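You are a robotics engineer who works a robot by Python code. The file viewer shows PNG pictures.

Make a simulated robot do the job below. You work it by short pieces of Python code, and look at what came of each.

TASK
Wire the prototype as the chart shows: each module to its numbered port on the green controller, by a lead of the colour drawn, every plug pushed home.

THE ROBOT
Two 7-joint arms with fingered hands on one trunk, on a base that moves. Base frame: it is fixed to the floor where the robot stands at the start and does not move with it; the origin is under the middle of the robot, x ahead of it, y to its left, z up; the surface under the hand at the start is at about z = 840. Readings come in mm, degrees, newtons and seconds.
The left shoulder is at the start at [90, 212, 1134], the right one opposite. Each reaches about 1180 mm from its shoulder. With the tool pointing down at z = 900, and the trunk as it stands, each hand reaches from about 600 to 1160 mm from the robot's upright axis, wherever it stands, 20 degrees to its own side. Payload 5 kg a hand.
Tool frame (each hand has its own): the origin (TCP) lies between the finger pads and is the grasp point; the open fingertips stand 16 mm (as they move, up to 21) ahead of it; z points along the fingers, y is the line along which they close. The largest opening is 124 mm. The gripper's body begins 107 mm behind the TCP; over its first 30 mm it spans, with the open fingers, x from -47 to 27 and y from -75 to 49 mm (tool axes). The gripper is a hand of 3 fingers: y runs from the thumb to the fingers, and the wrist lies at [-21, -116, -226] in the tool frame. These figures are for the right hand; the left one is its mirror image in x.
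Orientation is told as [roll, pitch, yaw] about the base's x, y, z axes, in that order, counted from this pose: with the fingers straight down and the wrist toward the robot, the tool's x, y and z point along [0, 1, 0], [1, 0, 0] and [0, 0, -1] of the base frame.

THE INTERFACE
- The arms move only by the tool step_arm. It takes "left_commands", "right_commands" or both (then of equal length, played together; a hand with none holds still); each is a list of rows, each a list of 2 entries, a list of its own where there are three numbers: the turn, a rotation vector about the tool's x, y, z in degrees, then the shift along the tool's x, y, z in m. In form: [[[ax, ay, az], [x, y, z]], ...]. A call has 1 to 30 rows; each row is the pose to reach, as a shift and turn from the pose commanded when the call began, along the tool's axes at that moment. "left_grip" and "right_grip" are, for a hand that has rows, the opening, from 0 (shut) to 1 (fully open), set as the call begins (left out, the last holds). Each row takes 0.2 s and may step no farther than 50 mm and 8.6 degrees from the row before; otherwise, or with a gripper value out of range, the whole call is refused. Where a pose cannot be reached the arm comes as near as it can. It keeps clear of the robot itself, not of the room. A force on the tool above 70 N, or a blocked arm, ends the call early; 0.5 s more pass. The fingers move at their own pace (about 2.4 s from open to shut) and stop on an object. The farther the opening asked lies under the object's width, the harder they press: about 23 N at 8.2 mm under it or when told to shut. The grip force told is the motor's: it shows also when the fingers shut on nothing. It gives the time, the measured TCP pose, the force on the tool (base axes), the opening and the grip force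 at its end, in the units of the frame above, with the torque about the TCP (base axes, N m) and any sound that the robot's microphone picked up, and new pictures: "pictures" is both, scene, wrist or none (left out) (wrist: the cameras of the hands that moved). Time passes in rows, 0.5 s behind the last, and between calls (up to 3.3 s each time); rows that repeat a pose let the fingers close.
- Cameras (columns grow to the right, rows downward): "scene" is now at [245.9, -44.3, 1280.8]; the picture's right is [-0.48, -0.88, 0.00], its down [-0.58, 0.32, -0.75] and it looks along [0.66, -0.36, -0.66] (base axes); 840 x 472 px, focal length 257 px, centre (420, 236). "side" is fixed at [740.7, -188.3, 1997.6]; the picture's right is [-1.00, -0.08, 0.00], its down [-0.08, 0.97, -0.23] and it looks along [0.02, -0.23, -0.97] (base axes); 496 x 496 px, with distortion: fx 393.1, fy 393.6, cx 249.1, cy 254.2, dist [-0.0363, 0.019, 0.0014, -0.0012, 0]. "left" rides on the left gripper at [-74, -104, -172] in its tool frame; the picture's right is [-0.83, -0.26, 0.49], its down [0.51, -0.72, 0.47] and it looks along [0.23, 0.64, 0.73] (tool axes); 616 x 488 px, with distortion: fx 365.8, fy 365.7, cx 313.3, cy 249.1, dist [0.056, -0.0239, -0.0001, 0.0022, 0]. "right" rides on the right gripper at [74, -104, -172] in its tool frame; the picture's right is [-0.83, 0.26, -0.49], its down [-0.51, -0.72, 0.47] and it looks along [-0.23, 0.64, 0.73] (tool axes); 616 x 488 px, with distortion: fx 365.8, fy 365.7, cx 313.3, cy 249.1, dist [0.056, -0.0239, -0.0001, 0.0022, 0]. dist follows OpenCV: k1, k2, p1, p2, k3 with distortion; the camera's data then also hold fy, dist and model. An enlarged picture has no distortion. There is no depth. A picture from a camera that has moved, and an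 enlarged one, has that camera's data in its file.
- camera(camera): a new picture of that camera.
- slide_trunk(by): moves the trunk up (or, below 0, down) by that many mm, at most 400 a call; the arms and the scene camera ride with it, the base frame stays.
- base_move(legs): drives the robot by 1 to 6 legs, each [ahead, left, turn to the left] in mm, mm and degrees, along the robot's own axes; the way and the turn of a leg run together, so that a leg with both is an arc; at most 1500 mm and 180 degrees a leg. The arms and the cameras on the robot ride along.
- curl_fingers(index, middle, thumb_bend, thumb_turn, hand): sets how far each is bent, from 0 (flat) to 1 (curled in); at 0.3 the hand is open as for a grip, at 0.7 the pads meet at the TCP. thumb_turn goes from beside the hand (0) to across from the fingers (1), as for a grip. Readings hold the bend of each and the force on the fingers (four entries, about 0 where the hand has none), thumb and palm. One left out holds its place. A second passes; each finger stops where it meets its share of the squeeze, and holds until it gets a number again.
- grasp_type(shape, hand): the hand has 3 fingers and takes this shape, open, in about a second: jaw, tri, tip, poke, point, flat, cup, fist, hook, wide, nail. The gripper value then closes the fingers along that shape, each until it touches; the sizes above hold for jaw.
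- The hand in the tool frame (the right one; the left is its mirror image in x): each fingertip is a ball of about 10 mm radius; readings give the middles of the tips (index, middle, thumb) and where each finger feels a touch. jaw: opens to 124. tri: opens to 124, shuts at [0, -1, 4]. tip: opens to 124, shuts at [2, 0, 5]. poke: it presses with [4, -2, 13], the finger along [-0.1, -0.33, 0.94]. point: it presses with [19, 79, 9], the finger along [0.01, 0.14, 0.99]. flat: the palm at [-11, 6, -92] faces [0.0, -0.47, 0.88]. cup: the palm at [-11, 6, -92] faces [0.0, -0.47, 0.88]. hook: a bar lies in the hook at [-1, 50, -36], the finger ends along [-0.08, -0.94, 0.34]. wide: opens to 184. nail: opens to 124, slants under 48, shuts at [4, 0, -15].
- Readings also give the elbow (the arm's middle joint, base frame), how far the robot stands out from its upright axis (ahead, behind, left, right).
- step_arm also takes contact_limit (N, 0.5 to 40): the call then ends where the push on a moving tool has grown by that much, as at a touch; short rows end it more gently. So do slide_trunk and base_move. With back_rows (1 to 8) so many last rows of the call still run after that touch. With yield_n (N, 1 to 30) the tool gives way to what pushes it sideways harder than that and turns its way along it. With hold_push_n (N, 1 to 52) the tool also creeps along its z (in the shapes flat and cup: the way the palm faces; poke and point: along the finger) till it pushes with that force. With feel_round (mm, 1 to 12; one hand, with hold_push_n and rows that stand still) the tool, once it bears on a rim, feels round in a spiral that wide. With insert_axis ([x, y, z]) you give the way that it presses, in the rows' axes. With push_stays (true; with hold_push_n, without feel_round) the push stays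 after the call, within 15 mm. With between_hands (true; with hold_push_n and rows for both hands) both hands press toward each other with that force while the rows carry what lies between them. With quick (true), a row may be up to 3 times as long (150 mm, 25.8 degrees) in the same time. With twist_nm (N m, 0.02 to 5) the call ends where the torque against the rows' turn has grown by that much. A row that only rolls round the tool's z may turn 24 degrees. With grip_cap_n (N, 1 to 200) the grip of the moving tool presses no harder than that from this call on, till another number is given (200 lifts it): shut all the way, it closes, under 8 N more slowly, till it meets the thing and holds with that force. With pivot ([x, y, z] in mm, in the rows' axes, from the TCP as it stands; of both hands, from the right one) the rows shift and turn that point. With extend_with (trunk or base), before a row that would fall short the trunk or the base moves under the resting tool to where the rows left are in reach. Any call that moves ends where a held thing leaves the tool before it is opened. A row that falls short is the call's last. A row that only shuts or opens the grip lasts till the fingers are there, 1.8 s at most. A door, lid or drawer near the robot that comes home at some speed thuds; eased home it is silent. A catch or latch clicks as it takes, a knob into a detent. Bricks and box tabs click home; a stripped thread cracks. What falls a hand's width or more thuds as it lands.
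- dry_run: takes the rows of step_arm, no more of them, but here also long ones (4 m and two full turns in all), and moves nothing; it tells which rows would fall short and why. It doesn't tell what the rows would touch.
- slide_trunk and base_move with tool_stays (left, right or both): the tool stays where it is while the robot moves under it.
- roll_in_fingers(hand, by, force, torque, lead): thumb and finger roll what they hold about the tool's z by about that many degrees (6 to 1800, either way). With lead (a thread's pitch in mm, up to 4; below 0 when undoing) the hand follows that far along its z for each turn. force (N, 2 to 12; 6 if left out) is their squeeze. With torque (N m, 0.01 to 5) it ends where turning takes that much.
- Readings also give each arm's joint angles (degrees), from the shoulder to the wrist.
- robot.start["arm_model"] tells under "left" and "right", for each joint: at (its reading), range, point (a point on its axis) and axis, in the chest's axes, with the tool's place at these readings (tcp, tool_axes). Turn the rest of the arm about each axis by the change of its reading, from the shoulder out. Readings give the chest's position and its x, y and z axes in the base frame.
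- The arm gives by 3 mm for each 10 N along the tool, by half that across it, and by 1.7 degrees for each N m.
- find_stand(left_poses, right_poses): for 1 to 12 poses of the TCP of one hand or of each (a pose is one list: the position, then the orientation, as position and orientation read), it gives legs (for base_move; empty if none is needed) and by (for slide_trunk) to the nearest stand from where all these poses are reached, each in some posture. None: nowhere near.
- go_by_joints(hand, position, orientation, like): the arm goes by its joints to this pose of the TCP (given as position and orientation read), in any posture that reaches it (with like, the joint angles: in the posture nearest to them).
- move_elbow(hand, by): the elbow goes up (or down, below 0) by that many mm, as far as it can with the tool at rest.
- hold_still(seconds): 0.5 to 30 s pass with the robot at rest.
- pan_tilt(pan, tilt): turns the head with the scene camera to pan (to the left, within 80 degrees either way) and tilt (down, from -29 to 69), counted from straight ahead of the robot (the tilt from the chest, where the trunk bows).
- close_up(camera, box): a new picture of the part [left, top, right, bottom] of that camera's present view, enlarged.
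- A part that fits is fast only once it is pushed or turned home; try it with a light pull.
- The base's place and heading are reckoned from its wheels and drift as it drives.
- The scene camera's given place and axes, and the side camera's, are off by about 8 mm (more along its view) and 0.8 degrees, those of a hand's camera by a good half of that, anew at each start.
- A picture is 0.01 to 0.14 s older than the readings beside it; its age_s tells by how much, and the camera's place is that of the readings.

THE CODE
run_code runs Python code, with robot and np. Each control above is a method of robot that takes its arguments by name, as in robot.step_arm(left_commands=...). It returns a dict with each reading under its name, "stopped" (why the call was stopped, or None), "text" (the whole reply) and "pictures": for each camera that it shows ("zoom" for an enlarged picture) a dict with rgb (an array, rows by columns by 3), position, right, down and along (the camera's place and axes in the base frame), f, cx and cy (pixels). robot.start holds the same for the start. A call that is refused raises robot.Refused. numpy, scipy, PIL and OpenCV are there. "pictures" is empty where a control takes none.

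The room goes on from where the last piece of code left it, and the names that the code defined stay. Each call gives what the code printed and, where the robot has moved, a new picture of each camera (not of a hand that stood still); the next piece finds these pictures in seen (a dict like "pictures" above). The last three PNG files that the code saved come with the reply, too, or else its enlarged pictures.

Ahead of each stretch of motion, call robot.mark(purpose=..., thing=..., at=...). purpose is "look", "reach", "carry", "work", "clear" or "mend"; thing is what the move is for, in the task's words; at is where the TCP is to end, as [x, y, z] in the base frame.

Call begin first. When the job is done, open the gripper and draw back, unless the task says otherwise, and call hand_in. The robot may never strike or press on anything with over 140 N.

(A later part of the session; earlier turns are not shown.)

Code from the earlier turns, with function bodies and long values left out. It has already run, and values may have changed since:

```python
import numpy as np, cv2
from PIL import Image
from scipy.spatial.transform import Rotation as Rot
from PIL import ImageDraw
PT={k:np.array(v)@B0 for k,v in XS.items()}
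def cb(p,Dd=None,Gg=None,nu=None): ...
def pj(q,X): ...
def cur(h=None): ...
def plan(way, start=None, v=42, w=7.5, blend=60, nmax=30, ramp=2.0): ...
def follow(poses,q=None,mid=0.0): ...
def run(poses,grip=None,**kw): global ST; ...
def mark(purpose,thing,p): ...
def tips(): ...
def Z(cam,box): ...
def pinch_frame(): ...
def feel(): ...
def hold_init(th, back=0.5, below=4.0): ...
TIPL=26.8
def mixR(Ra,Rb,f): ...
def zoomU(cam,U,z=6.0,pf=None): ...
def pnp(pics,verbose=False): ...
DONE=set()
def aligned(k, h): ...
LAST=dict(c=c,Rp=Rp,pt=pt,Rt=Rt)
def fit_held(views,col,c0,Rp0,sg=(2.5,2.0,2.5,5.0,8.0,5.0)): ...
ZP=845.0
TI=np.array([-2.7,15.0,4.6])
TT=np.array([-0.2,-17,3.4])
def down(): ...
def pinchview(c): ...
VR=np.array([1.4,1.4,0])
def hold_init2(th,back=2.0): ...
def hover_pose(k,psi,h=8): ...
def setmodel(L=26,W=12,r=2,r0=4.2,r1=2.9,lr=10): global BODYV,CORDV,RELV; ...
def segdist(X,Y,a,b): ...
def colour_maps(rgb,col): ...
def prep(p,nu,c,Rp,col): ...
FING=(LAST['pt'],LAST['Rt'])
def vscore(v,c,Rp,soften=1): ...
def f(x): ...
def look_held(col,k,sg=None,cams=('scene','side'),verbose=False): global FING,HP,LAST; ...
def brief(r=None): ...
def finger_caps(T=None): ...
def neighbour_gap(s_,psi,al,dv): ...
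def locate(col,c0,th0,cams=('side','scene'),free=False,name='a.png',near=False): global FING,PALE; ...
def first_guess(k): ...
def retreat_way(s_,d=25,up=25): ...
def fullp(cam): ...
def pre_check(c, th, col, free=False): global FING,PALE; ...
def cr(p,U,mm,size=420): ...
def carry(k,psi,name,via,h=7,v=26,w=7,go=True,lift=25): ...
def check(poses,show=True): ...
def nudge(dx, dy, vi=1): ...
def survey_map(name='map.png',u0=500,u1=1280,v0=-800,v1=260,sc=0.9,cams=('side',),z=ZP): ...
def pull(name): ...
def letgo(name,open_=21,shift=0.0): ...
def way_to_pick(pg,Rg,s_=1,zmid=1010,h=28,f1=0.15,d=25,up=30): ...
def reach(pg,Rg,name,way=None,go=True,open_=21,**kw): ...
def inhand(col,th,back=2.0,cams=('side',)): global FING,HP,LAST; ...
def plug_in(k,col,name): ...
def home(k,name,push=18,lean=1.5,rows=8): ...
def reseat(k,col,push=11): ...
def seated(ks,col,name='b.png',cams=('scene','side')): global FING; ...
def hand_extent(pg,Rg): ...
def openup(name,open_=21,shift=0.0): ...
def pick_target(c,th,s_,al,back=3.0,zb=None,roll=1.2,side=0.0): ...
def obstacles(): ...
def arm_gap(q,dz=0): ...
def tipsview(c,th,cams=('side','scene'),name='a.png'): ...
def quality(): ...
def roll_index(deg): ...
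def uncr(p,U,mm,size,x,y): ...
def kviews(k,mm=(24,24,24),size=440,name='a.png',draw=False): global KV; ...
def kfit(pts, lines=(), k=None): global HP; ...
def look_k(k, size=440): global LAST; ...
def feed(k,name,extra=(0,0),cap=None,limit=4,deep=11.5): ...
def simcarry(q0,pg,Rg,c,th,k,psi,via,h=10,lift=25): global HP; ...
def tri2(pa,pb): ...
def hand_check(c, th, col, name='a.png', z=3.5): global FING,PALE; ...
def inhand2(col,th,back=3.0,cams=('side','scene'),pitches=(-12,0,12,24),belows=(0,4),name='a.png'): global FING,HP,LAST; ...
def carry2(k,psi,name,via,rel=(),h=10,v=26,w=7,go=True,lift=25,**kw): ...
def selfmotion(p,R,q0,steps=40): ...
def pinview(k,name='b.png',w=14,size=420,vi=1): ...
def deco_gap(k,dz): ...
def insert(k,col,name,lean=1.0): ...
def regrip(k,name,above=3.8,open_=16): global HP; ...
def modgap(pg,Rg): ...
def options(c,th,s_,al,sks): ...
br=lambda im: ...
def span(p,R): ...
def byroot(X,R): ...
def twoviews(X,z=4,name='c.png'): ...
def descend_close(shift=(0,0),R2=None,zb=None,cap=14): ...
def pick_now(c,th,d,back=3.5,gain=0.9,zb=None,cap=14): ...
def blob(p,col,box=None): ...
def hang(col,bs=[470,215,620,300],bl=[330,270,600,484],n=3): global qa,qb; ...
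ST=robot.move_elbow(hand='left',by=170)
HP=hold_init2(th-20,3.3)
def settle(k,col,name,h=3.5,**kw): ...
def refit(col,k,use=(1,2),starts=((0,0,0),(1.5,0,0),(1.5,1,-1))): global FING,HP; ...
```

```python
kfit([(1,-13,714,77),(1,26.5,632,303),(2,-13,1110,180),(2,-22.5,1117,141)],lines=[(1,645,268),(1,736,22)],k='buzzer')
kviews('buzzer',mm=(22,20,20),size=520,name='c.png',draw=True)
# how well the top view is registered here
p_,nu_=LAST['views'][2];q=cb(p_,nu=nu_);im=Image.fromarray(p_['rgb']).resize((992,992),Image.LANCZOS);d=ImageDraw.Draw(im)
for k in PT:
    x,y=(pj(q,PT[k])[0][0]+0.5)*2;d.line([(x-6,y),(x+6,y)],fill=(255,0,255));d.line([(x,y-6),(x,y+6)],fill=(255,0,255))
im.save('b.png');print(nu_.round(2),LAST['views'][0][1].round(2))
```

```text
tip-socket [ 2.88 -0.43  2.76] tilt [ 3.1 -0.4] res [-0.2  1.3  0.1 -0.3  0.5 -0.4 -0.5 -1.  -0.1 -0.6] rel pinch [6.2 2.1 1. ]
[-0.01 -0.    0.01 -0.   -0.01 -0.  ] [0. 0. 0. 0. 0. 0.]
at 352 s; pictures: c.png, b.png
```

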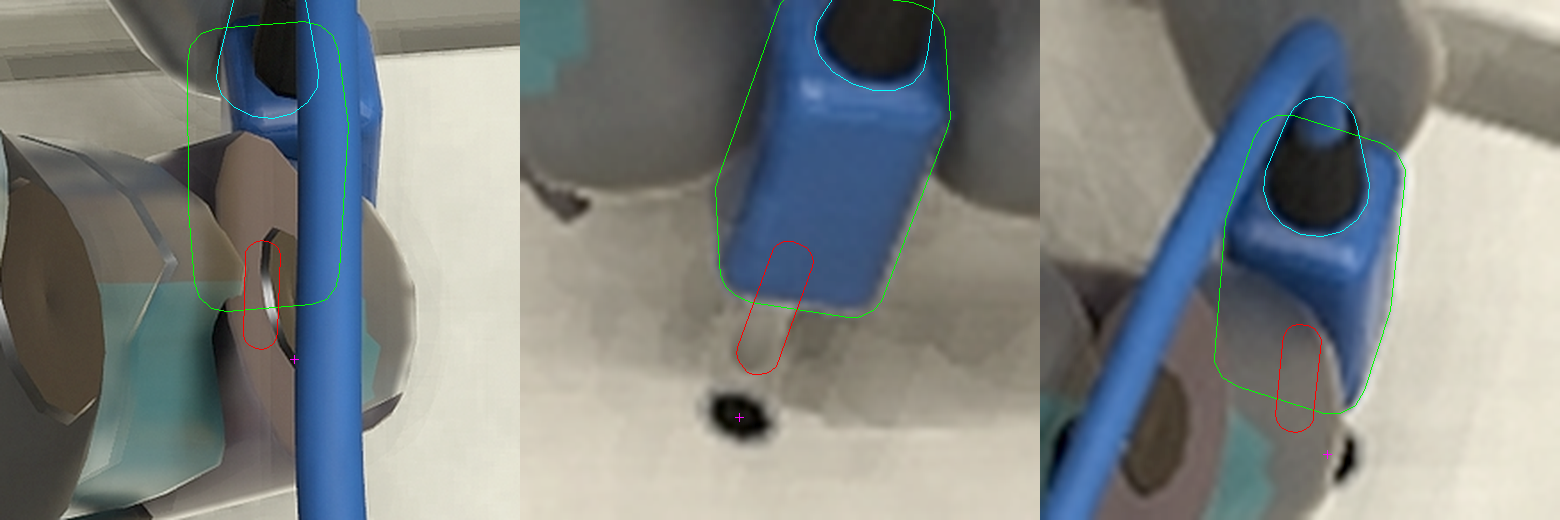

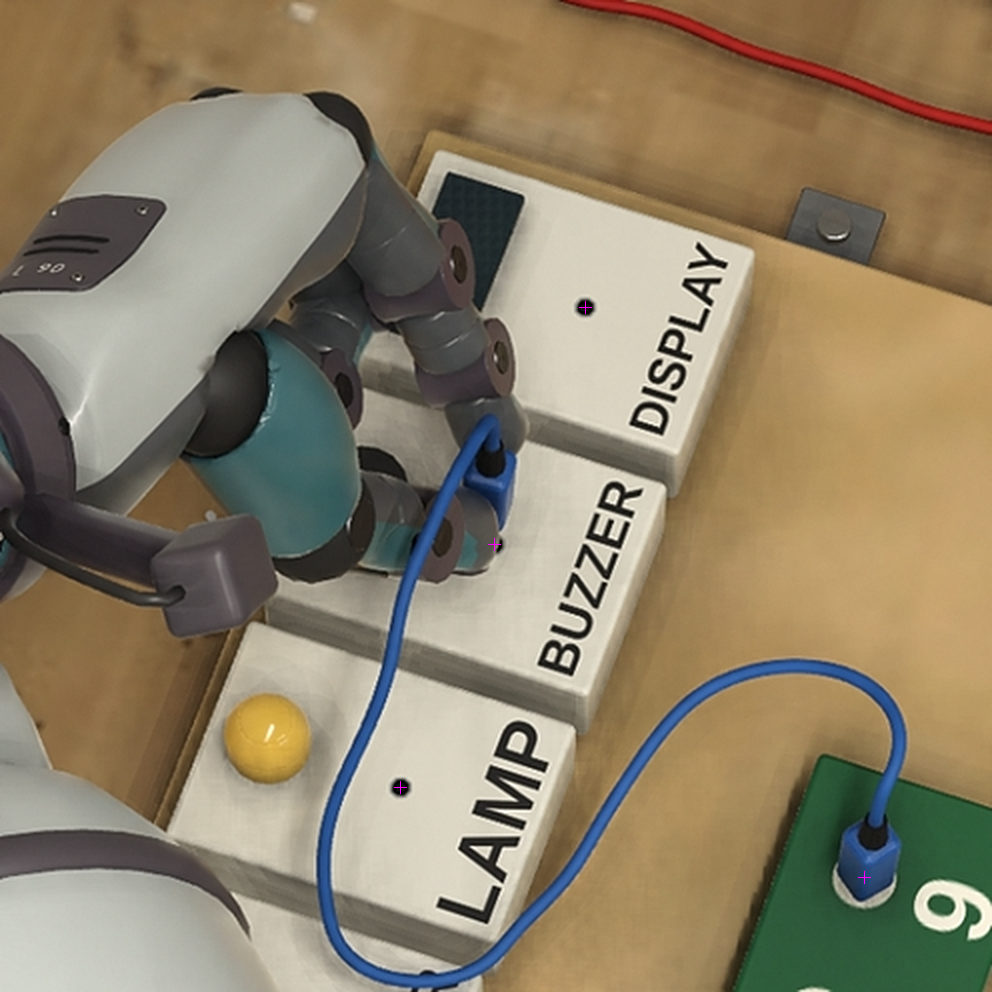

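```python
LAST['c']=LAST['c']+[-0.2,0,0.4]
feed('buzzer','blue plug into the BUZZER socket',limit=3,deep=7.0);feel()
def look2(col,k):
    # head and top cameras only; the tool by its reading
    global LAST,HP,FING
    p,R=cur();pt=p+VR;c=LAST['c']+(pt-LAST['pr']) if 'pr' in LAST else PT[k]+[0,0,22];Rp=R@HP[1];views=[(Z('left',[245,265,395,384]),np.zeros(6))]
    for cam in('scene','side'):
        a=zoomU(cam,c-[0,0,8]);views.append((a,pnp([a])))
    FING=None;c,Rp,x,V=fit_held(views[1:],col,c,Rp);LAST=dict(c=c,Rp=Rp,pt=pt,pr=pt,Rt=R,views=views);HP=(R.T@(c-pt),R.T@Rp);T=tips();tip=c+TIPL*Rp[:,0]-PT[k]
    print('tip-socket',tip.round(2),'tilt',np.degrees(Rp[:2,0]).round(1),'rel pinch',(HP[1].T@(HP[0]-(T[0]+T[2])/2)).round(1));kviews(k,size=400,draw=True);return tip
look2('B','buzzer');pinview('buzzer')
```

```text
t 355.0 stop: stopped in row 10 (left hand): the force on the tool changed by as much as  | tcp [ 961.8 -527.1  907.8] F [-0.2  0.   0.5] w 7.5 gf 4.4 | q [60, 39, -54, 71, 108, -69, -33] elbow [ 758.  -75. 1126.]
depth about 5.3
tips [[-2.9, 12.3, 6.4], [11.2, -3.7, -67.2], [-0.5, -16.4, 1.7]] z [np.float64(904.9), np.float64(905.5)] forces [3.8, 0.0, 0.0, 0.1, 4.2, 0.0] touch [[-2.3, 5.1, 5.9], None, [-0.1, -6.6, 4.2]]
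tip-socket [-0.75 -0.49 -2.89] tilt [-2.7  0.3] rel pinch [4.5 3.8 2.4]
px per mm 15.2
at 355 s; pictures: scene, left, side, a.png, b.png
```

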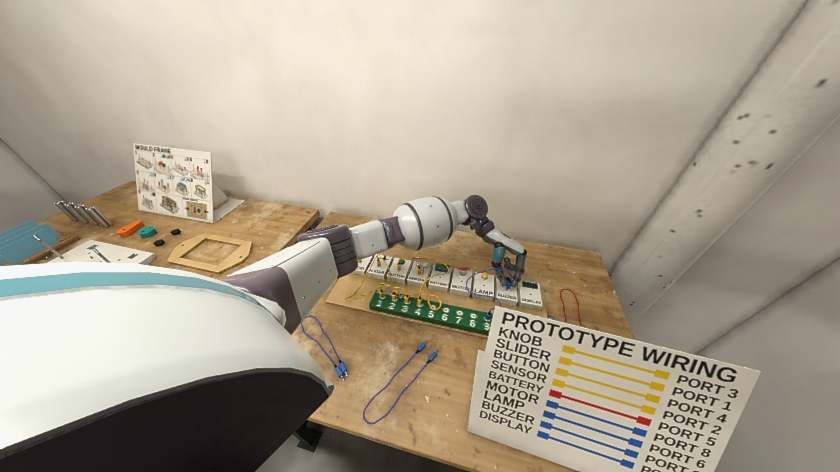

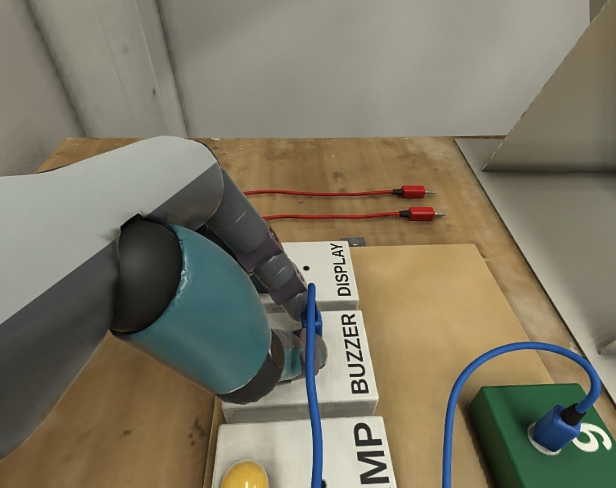

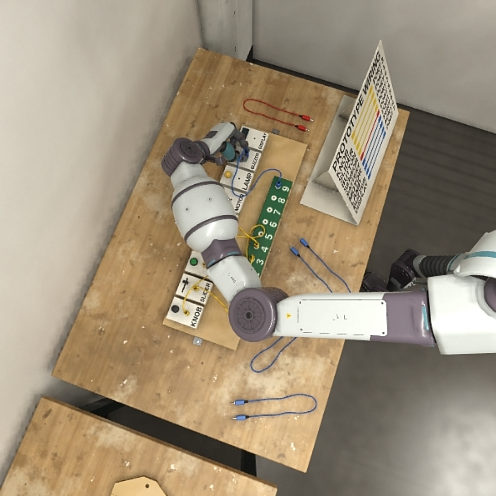

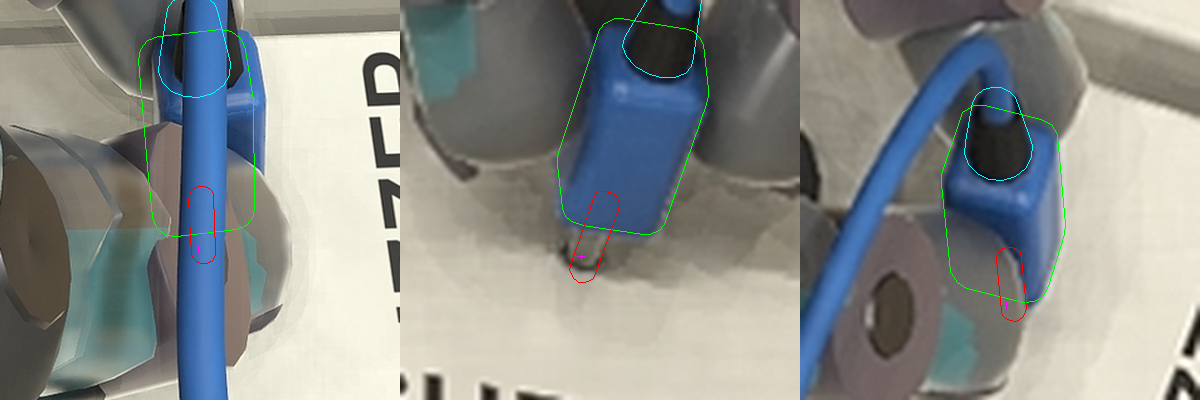

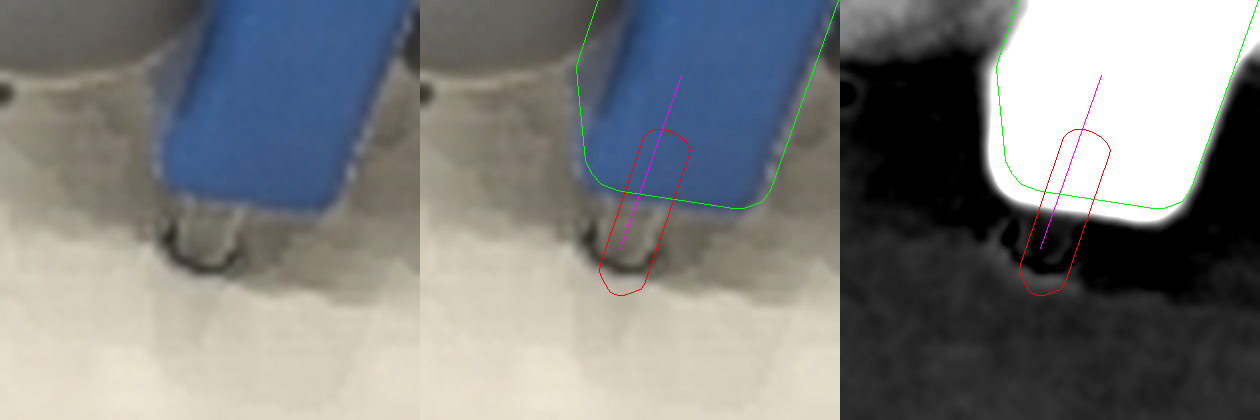

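```python
snap=home('buzzer','blue plug into the BUZZER socket',lean=1.8,rows=9)
tip=look2('B','buzzer')
if snap and tip[2]<-12.2: DONE.add('buzzer')
print(DONE)
```

```text
t 357.0 stop:  | tcp [ 960.7 -527.1  894.3] F [ 2.9  2.  17.4] w 7.8 gf 23.6 | q [59, 38, -54, 70, 108, -68, -34] elbow [ 755.  -75. 1118.]
    heard: snap
pressed 13.5 snap True
tips [[-3.0, 10.9, 5.0], [12.3, -3.0, -71.4], [-0.1, -14.2, 3.3]] z [np.float64(892.5), np.float64(890.6)] forces [24.6, 0.0, 0.1, 0.1, 29.7, 0.0] touch [[-2.0, 5.0, 3.6], None, [1.5, -7.0, 4.7]]
tip-socket [ -0.68  -0.74 -12.83] tilt [-1.4 -1. ] rel pinch [0.8 3.1 1.9]
{1, 2, 3, 'button', 4, 'sensor', 'buzzer', 'knob', 9, 'slider'}
at 357 s; pictures: scene, left, side, a.png
```

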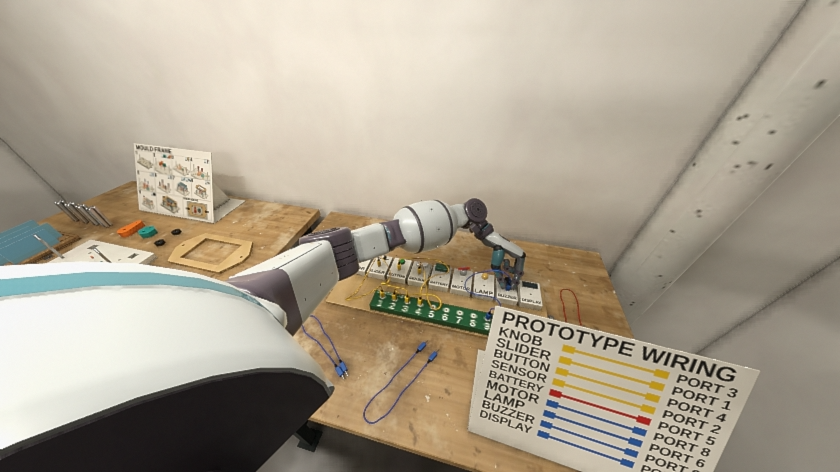

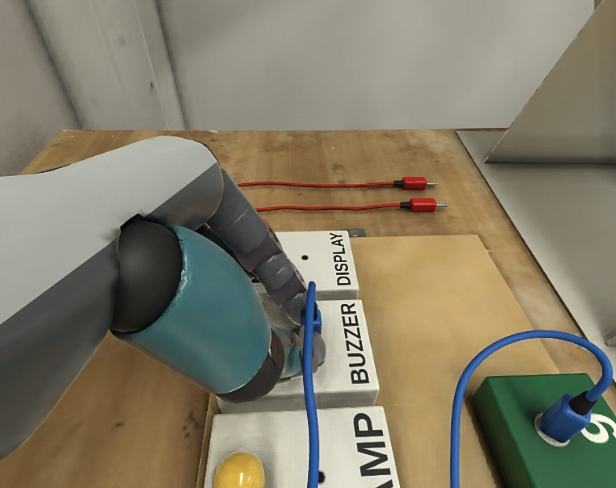

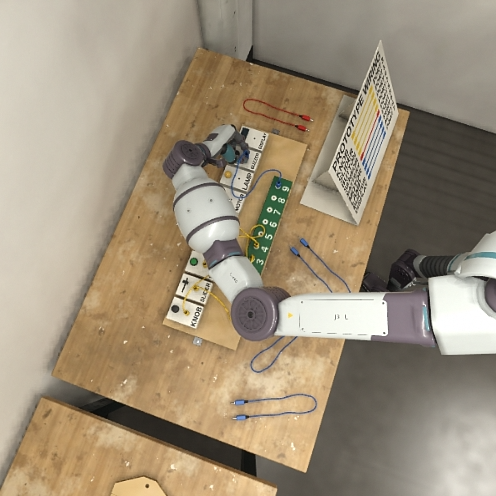

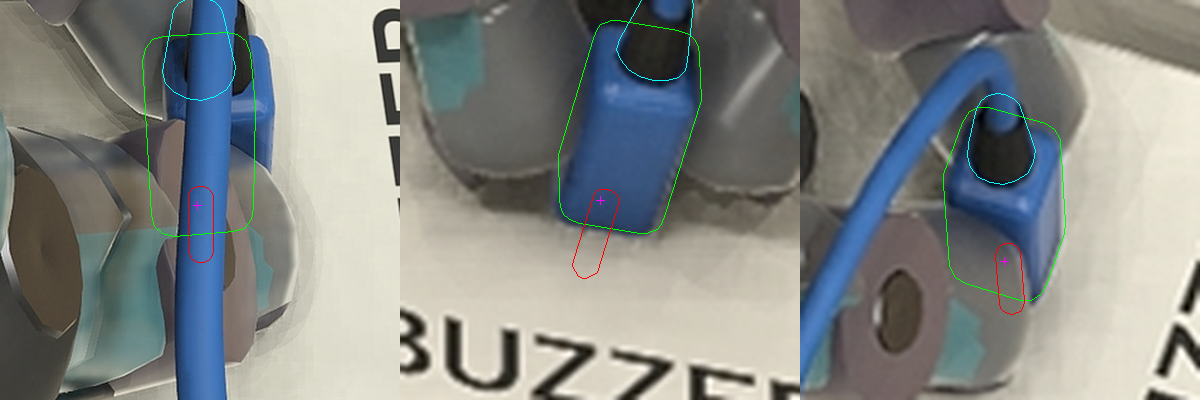

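```python
R1=locate('R',np.array([827,-748,ZP]),177,cams=('side','left'),name='a.png');R2=locate('R',np.array([829,-708,ZP]),177,cams=('side','left'),name='b.png')
print('TI,TT',TI,TT)
c,th=R2
for al in(46,49,52,55,58):
    pg,Rg=pick_target(c,th,-1,al,back=3.3,roll=1.2);m,_=pinch_frame();g=pg+Rg@m
    print(al,[round(min((pg+Rg@a)[2],(pg+Rg@b)[2])-r-g[2],1) for a,b,r in finger_caps()])
options(*R1,-1,52,(0,));options(*R2,-1,52,(0,))
```

```text
plug at [ 825.9 -743.1  846.7] th 179.2 change [-1.1  4.9  1.7  2.2 -0.4  1. ]
plug at [ 827.6 -703.   846.9] th 179.3 change [-1.4  5.   1.9  2.3 -0.2  1.1]
TI,TT [-2.7 15.   4.6] [ -0.2 -17.    3.4]
46 [np.float64(-10.4), np.float64(-0.3), np.float64(3.3), np.float64(23.3), np.float64(-12.8), np.float64(-9.6), np.float64(-0.7), np.float64(2.7), np.float64(13.0), np.float64(15.9), np.float64(9.8), np.float64(13.6), np.float64(9.3)]
49 [np.float64(-10.5), np.float64(-1.2), np.float64(2.5), np.float64(21.1), np.float64(-12.5), np.float64(-9.6), np.float64(-1.6), np.float64(1.9), np.float64(11.2), np.float64(14.2), np.float64(7.1), np.float64(11.1), np.float64(6.6)]
52 [np.float64(-10.5), np.float64(-2.2), np.float64(1.7), np.float64(18.8), np.float64(-12.1), np.float64(-9.6), np.float64(-2.5), np.float64(1.2), np.float64(9.4), np.float64(12.5), np.float64(4.4), np.float64(8.6), np.float64(3.9)]
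55 [np.float64(-10.5), np.float64(-3.2), np.float64(0.9), np.float64(16.3), np.float64(-11.8), np.float64(-9.5), np.float64(-3.4), np.float64(0.4), np.float64(7.4), np.float64(10.7), np.float64(1.7), np.float64(6.0), np.float64(1.2)]
58 [np.float64(-10.5), np.float64(-4.2), np.float64(0.0), np.float64(13.8), np.float64(-11.3), np.float64(-9.5), np.float64(-4.3), np.float64(-0.5), np.float64(5.4), np.float64(8.8), np.float64(-1.1), np.float64(3.4), np.float64(-1.6)]
0 module gap 42 cam [ 914. -645. 1023.] [(28, [51.0, 9.0, 218.0], [56, 5, -35, 48, 86, -87, -25], [695.0, -323.0, 1045.0], 11)]
0 module gap 19 cam [ 915. -605. 1023.] [(27, [80.0, -33.0, 217.0], [53, 9, -35, 54, 87, -88, -24], [693.0, -284.0, 1031.0], 1)]
at 357 s; pictures: a.png, b.png
```

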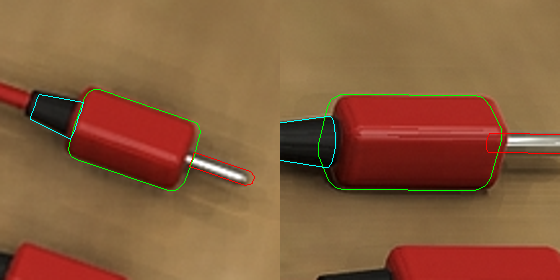

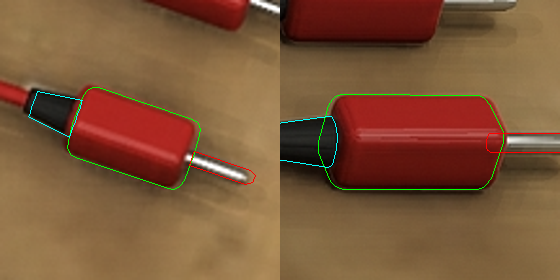

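```python
R1=locate('R',np.array([827,-748,ZP]),178,cams=('side',),name='a.png')
c,th=R1;c[2]=ZP
for al in(48,50,52,54):
    pg,Rg=pick_target(c,th,-1,al,back=3.8,roll=2.5)
    p,R=cur();w0=retreat_way(1,28,28)
    way=[w0,(np.array([930,-650,985.]),mixR(R,Rg,0.6)),(pg+[0,0,70],Rg),(pg+[0,0,26],Rg)]
    ps=plan(way,v=32,w=7.5,blend=50,ramp=3);o=follow(ps+[(pg,Rg)])
    print(al,np.degrees(o[-1][4]).round(),o[-1][5].round(),'margin',round(min(a[1] for a in o)),'chart',round(min(min(a[2][0],a[3][0]) for a in o)),arm_gap(o[-1][4]),modgap(pg,Rg),'index-thumb z',round((Rg@(TI-TT))[2],1))
r=check(ps)
for a in selfmotion(pg,Rg,o[-1][4],steps=25)[::4]: print(np.degrees(a[1]).round(),a[2].round(),round(a[3]),a[4],round(a[5]))
```

```text
plug at [ 827.2 -744.4  844.9] th 177.2 change [ 0.2  3.6 -0.1 -0.8  0.  -0.6]
48 [ 65.  12. -63.  49. 108. -75. -27.] [ 746. -294. 1098.] margin 35 chart 77 (33, array([ 957., -567., 1017.]), array([ 956., -528.,  909.])) 56 index-thumb z -1.4
50 [ 65.  11. -62.  47. 109. -76. -27.] [ 745. -301. 1098.] margin 34 chart 73 (29, array([ 961., -569., 1012.]), array([ 956., -528.,  909.])) 52 index-thumb z -1.4
52 [ 65.  10. -62.  45. 110. -78. -28.] [ 743. -309. 1099.] margin 33 chart 70 (25, array([ 964., -570., 1007.]), array([ 956., -528.,  909.])) 47 index-thumb z -1.4
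54 [ 65.   9. -62.  42. 111. -79. -28.] [ 741. -316. 1100.] margin 32 chart 64 (22, array([ 967., -572., 1002.]), array([ 956., -528.,  909.])) 41 index-thumb z -1.4
15 rows; model ok True margin 34 arm clr(chart,table,wall) [ 74.  51. 139.] hand clr [120.  17. 139.] end q [ 66.  11. -62.  47. 111. -79. -25.] elbow [ 748. -303. 1104.]
dry: every row is in reach
[  82.   10. -111.   42.  162.  -67.  -42.] [ 789. -331. 1198.] 2 42 97
[  79.   11. -102.   42.  151.  -68.  -38.] [ 784. -321. 1178.] 13 37 92
[ 75.  12. -91.  42. 141. -70. -35.] [ 776. -315. 1157.] 23 33 86
[ 71.  12. -81.  42. 130. -73. -32.] [ 765. -312. 1135.] 34 28 78
[ 68.  11. -70.  42. 119. -76. -30.] [ 752. -313. 1115.] 34 24 70
[ 63.   8. -56.  42. 106. -81. -28.] [ 734. -320. 1090.] 31 20 59
[ 60.   6. -45.  42.  96. -85. -27.] [ 717. -330. 1073.] 29 18 47
[ 58.   3. -35.  42.  85. -89. -27.] [ 700. -344. 1060.] 26 17 31
[ 56.  -0. -24.  42.  75. -94. -28.] [ 683. -361. 1051.] 21 17 13
[ 55.  -4. -14.  42.  64. -97. -29.] [ 667. -381. 1045.] 18 18 -8
[  54.   -8.   -3.   42.   54. -101.  -31.] [ 653. -401. 1045.] 14 21 -27
at 357 s; pictures: scene, side, a.png
```

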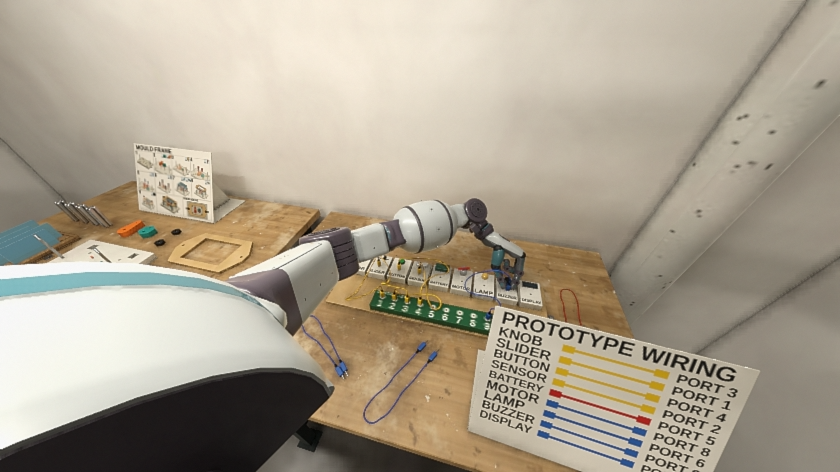

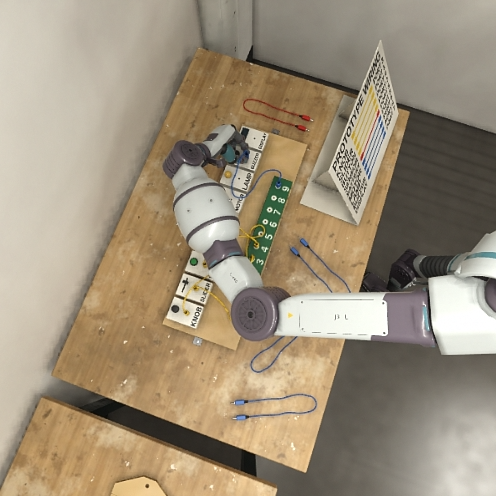

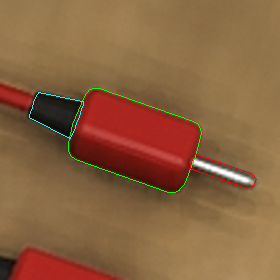

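```python
openup('blue plug in BUZZER',open_=21)
pg,Rg=pick_target(c,th,-1,54,back=3.8,roll=2.5)
p,R=cur();w0=retreat_way(1,36,42)
way=[w0,(np.array([945,-660,995.]),mixR(R,Rg,0.55)),(pg+[0,0,70],Rg),(pg+[0,0,24],Rg)]
if reach(pg,Rg,'red lead for BATTERY',way=way,open_=None):
    print(arm_gap(np.radians(ST['left_joint angles']),dz=-26));d=tipsview(c,th,cams=('side','left'),name='b.png');d=hand_check(c,th,'R')
```

```text
t 358.3 stop:  | tcp [ 960.5 -529.4  895.7] F [ 0.5 -1.4  3.8] w 23.5 gf 0.1 | q [59, 38, -54, 70, 108, -68, -33] elbow [ 760.  -77. 1116.]
16 rows; model ok True margin 34 arm clr(chart,table,wall) [ 75.  49. 130.] hand clr [119.  19. 130.] end q [ 65.  11. -61.  47. 111. -79. -25.] elbow [ 749. -303. 1103.]
dry: every row is in reach
t 362.0 stop:  | tcp [ 831.6 -745.1  872.9] F [ 0.5  0.3 -0.1] w 21.8 gf 0.2 | q [65, 11, -61, 46, 111, -79, -26] elbow [ 750. -304. 1100.]
(12, array([ 969., -567., 1019.]), array([ 956., -528.,  909.]))
by reading (along, across, up) [-3.6 -1.5 26.8]
pinch from plug centre (along, across, up) [-5.3  0.6 26.6] | view shift [ 3.1 -1.4  0.5] | by reading [-3.6 -1.5 26.8]
at 362 s; pictures: scene, left, side, b.png, a.png
```

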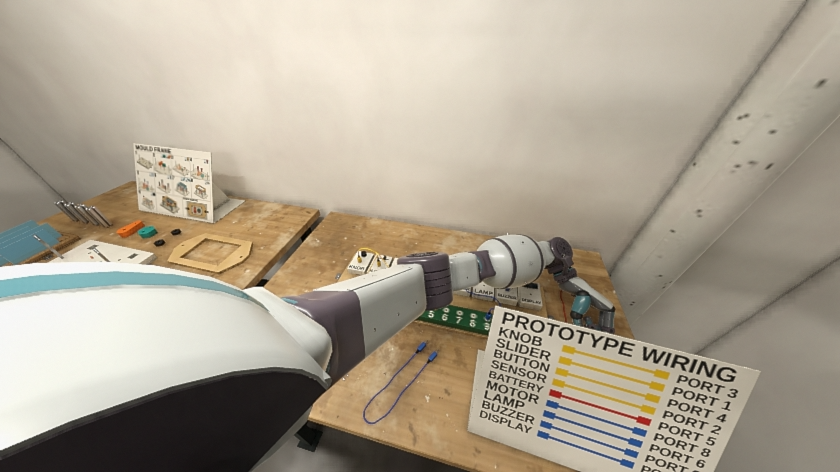

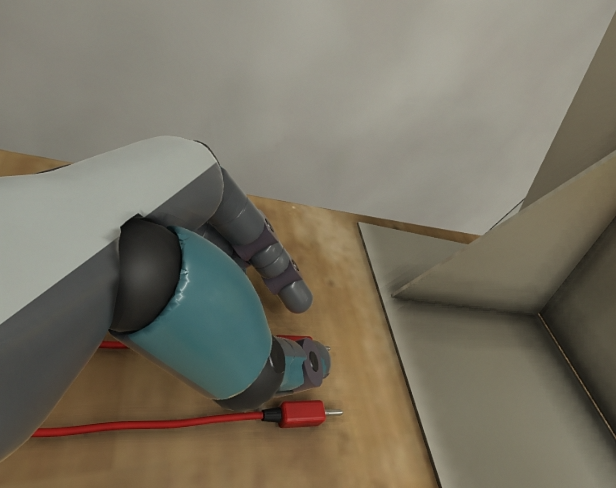

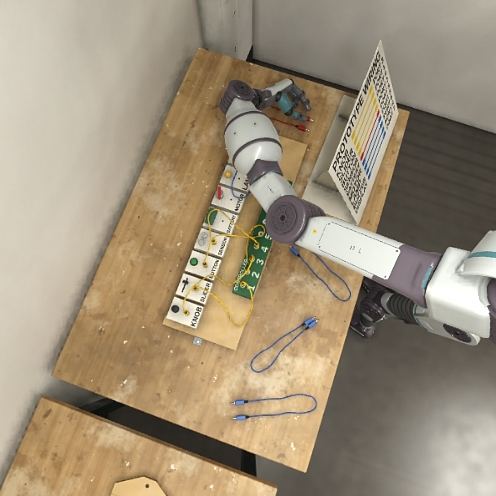

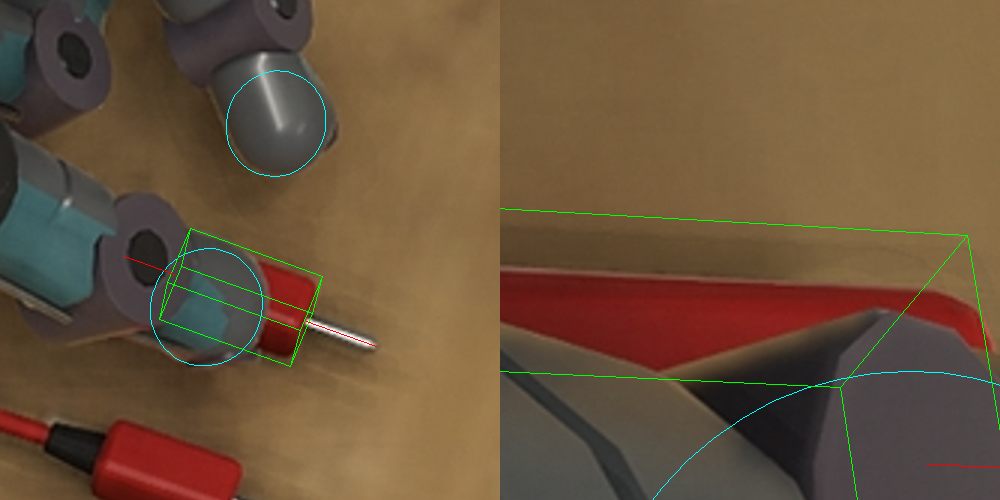

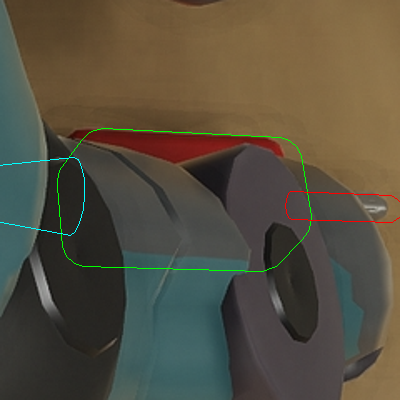

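```python
ok=pick_now(c,th,np.array([-3.2,0,27]),back=3.8,cap=7);print(arm_gap(np.radians(ST['left_joint angles'])))
```

```text
t 364.3 stop: stopped in row 9 (left hand): the force on the tool changed by as much as w | tcp [ 830.2 -743.7  856.3] F [0.9 0.1 2.4] w 20.0 gf 0.1 | q [65, 10, -61, 44, 111, -79, -28] elbow [ 741. -310. 1097.]
tips [[-1.6, 20.5, 5.1], [13.1, -3.9, -56.7], [0.2, -21.0, 4.4]] z [np.float64(852.9), np.float64(855.3)] forces [2.2, 0.1, 0.0, 0.0, 0.1, 0.0] touch [[5.1, 20.5, 15.0], None, None]
stopped high 855.1955292953562
held False
no two touches [[5.1, 20.5, 15.0], None, None]
(22, array([ 966., -569., 1004.]), array([ 956., -528.,  909.]))
at 364 s; pictures: scene, left, side, a.png
```

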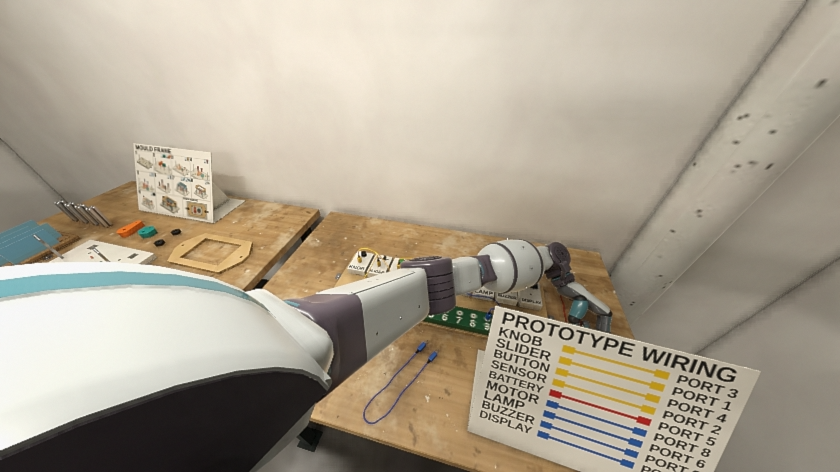

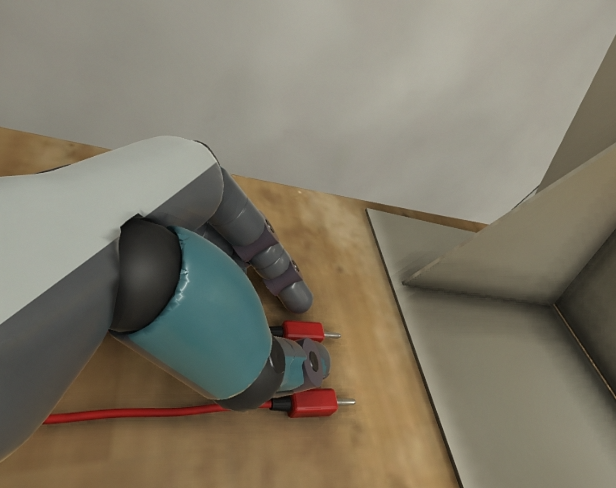

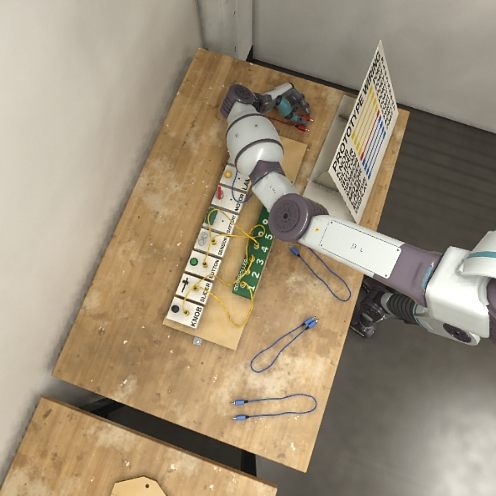

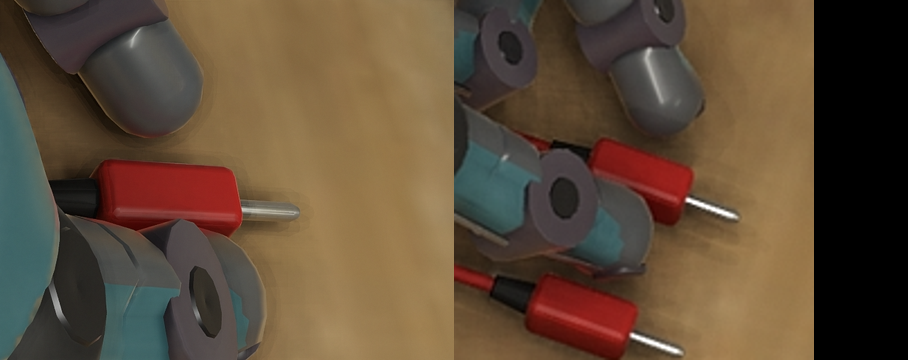

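```python
p,R=cur();T=tips();g=p+R@T[0];n=R@(T[0]-T[2]);ax=np.cross(n,[0,0,-1.]);ax/=np.linalg.norm(ax)
dR=Rot.from_rotvec(np.radians(-2.4)*ax).as_matrix();p2,R2=g+dR@(p-g),dR@R
print('thumb goes',((p2+R2@T[2])-(p+R@T[2])).round(1),'wrist',((p2+R2@[21,-116,-226])-(p+R@[21,-116,-226])).round(1))
run([((p+p2)/2,mixR(R,R2,0.5)),(p2,R2),(p2,R2)]);feel()
p,R=cur();run([(p,R)]*5,grip=0.0,hold_push_n=3,insert_axis=down(),grip_cap_n=7);feel();quality();pinchview(c)
```

```text
thumb goes [ 0.   0.1 -1.7] wrist [ 0.1  5.3 -5.7]
t 364.9 stop:  | tcp [ 830.8 -744.   854.9] F [-0.4  1.7  2.7] w 20.1 gf 0.2 | q [64, 10, -60, 44, 111, -79, -30] elbow [ 741. -310. 1093.]
tips [[-1.6, 20.5, 5.1], [13.1, -3.9, -56.7], [0.2, -21.0, 4.4]] z [np.float64(852.2), np.float64(853.1)] forces [2.0, 0.0, 0.1, 0.1, 0.2, 0.0] touch [[5.5, 20.8, 14.6], None, None]
t 366.6 stop:  | tcp [ 831.  -743.2  853.3] F [-0.3  0.6  1.8] w 7.3 gf 7.2 | q [64, 10, -60, 44, 111, -79, -30] elbow [ 738. -307. 1091.]
tips [[-3.9, 13.3, 5.0], [13.0, -4.8, -65.0], [-0.5, -14.6, 4.6]] z [np.float64(852.8), np.float64(851.7)] forces [6.7, 0.0, 0.0, 0.0, 8.7, 0.0] touch [[-2.7, 6.4, 5.1], None, [0.9, -9.7, 6.7]]
touches below the pinch line [0.4 2.8] pinch height 852.3
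at 367 s; pictures: scene, left, side, a.png
```

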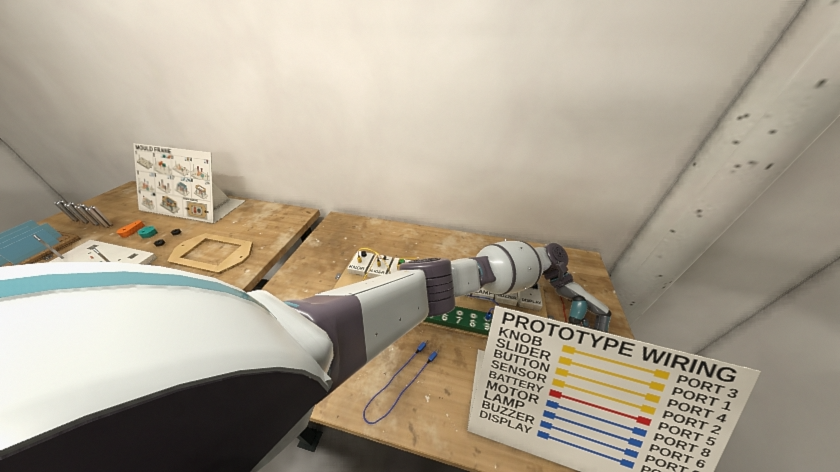

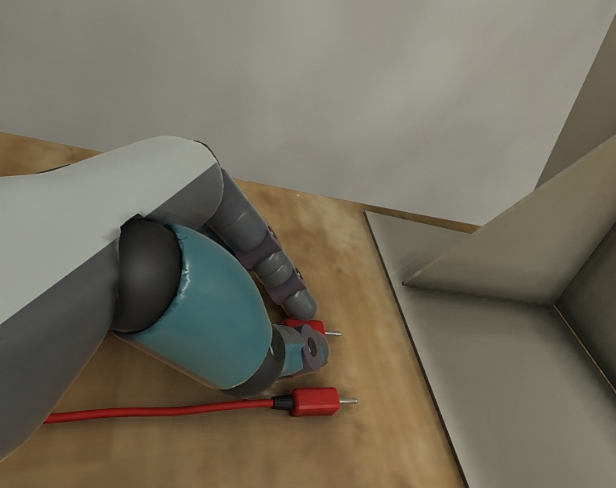

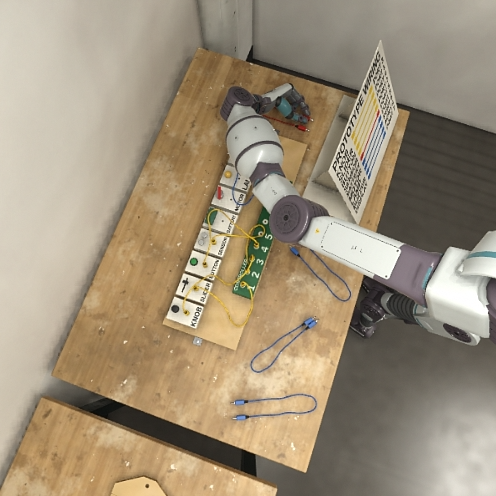

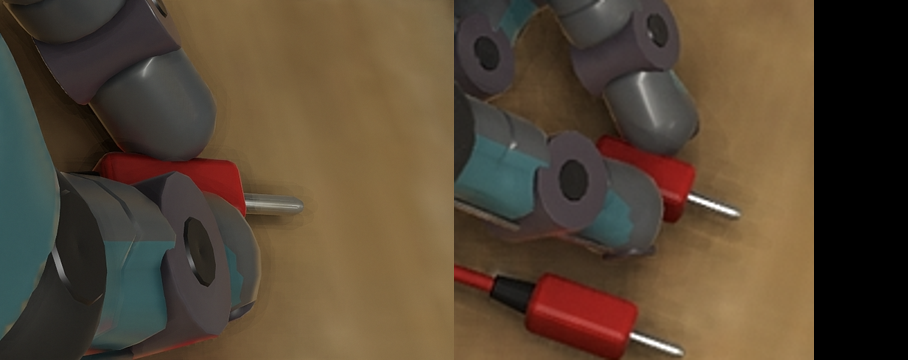

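```python
b=zoomU('side',PT[5]+[20,0,10],z=6);Image.fromarray(b['rgb']).resize((800,800),Image.LANCZOS).save('b.png')
HP=hold_init(th,back=2.0,below=7.0);HP=(HP[0]+2.3*HP[1][:,1],HP[1]);print(HP[0].round(1),HP[1].round(2))
p,R=cur()
for psi in(-90,-75,-60):
    pi,Ri=hover_pose(5,psi,13)
    top=np.array([1120,-560,1265.]);Rt_=mixR(R,Ri,0.25)
    way=[(p+[0,0,50],R),(np.array([930,-700,1120.]),mixR(R,Ri,0.1)),(top,Rt_)]
    ps=plan(way,v=26,w=6,blend=80,ramp=4);o=follow(ps)
    way2=[(top+[0,0,-40],Rt_),(np.array([1060,-490,1170.]),mixR(R,Ri,0.45)),(np.array([900,-350,1070.]),mixR(R,Ri,0.9)),(pi+[0,0,50],Ri),(pi,Ri)]
    ps2=plan(way2,start=ps[-1],v=24,w=6,blend=50,ramp=3);o2=follow(ps2,q=o[-1][4]);oo=o+o2
    print(psi,all(a[0] for a in oo),'margin',round(min(a[1] for a in oo)),np.min([a[2] for a in oo],0).round(),np.min([a[3] for a in oo],0).round(),np.degrees(o[-1][4]).round(),np.degrees(o2[-1][4]).round(),o2[-1][5].round(),'wrist at top',(top+Rt_@[21,-116,-226]).round(),'cord exit',(-Rt_@HP[1][:,0]).round(2))
```

```text
[ 2.   2.1 10.6] [[-0.59 -0.12 -0.8 ]
 [-0.08  0.99 -0.09]
 [ 0.81  0.01 -0.59]]
-90 False margin 6 [ 73.  25. -16.] [112.  12. -16.] [ 104.   12.  -59.    8.  105. -104.  -47.] [ 37.  82. -65. 134.   4. -32.  22.] [ 606.  207. 1280.] wrist at top [1248. -441. 1450.] cord exit [ 0.92 -0.04  0.38]
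-75 True margin 3 [ 73.  25. -10.] [107.  12. -10.] [ 102.   17.  -59.   20.  105. -101.  -38.] [ 44.  77. -72. 137.  -3. -51.  35.] [ 626.  187. 1253.] wrist at top [1242. -441. 1455.] cord exit [0.92 0.   0.38]
-60 True margin 2 [73. 25. -4.] [94. 12. -4.] [ 101.   19.  -59.   25.  104. -100.  -32.] [ 52.  71. -80. 138.  -4. -70.  45.] [ 658.  154. 1226.] wrist at top [1236. -442. 1459.] cord exit [0.93 0.04 0.38]
at 367 s; pictures: b.png
```

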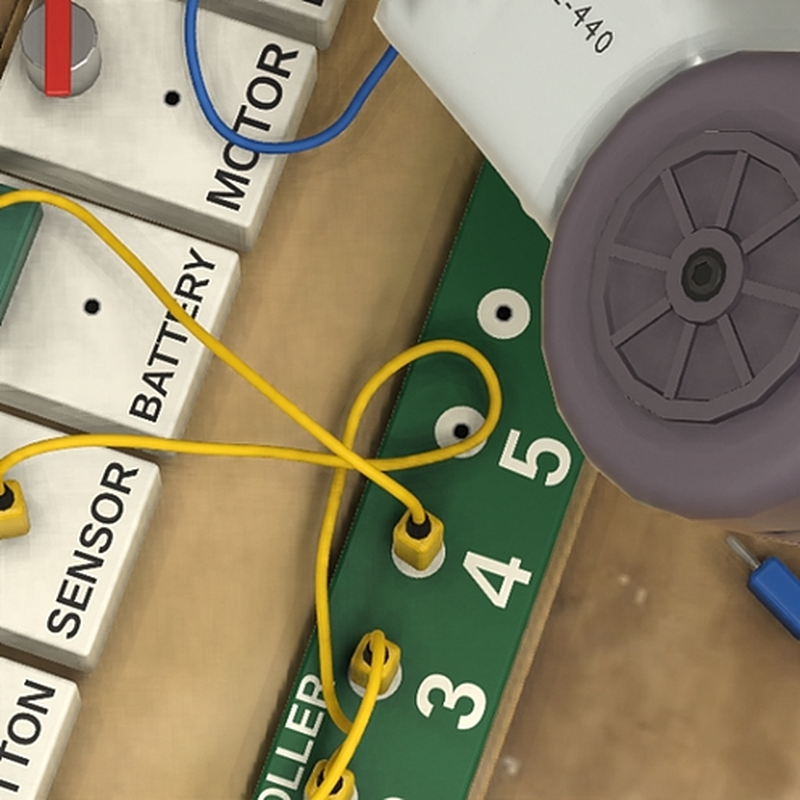

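```python
p,R=cur();pi,Ri=hover_pose(5,-75,10)
top=np.array([1092,-540,1275.])
way=[(p+[0,0,55],R),(np.array([950,-735,1110.]),mixR(R,Ri,0.2)),(np.array([1070,-700,1262.]),mixR(R,Ri,0.42)),(top,mixR(R,Ri,0.45))]
ps=plan(way,v=24,w=6,blend=80,ramp=4);r=check(ps);o=follow(ps);print('exit',(-way[-1][1]@HP[1][:,0]).round(2))
if 'every row is in reach' in r['text'] and min(min(a[3][2],a[2][2]) for a in o)>28 and min(a[2][0] for a in o)>40:
    mark('carry','red BATTERY lead, lifted clear',top);run(ps);feel()
    a=Z('scene',[440,130,660,330]);Image.fromarray(a['rgb']).save('b.png')
```

```text
30 rows; model ok True margin 28 arm clr(chart,table,wall) [76. 33. 90.] hand clr [115.  19.  90.] end q [ 95.  34. -59.  62.  98. -87. -22.] elbow [ 837. -142. 1342.]
dry: every row is in reach
exit [0.76 0.03 0.65]
t 371.7 stop: stopped in row 24 (left hand): the held thing left the tool; the commanded  | tcp [1061.3 -697.4 1249.7] F [ 0.9 -0.  -0.2] w 0.0 gf 4.7 | q [96, 19, -60, 50, 96, -84, -20] elbow [ 831. -273. 1341.]
    heard: thud
    stopped in row 24 (left hand): the held thing left the tool; the commanded pose is now the measured one
tips [[-3.2, 9.4, 5.9], [13.3, -4.0, -57.3], [0.6, -8.4, 4.4]] z [np.float64(1244.5), np.float64(1245.8)] forces [0.0, 0.0, 0.0, 0.0, 0.1, 0.0] touch None
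at 372 s; pictures: scene, left, side, b.png
```

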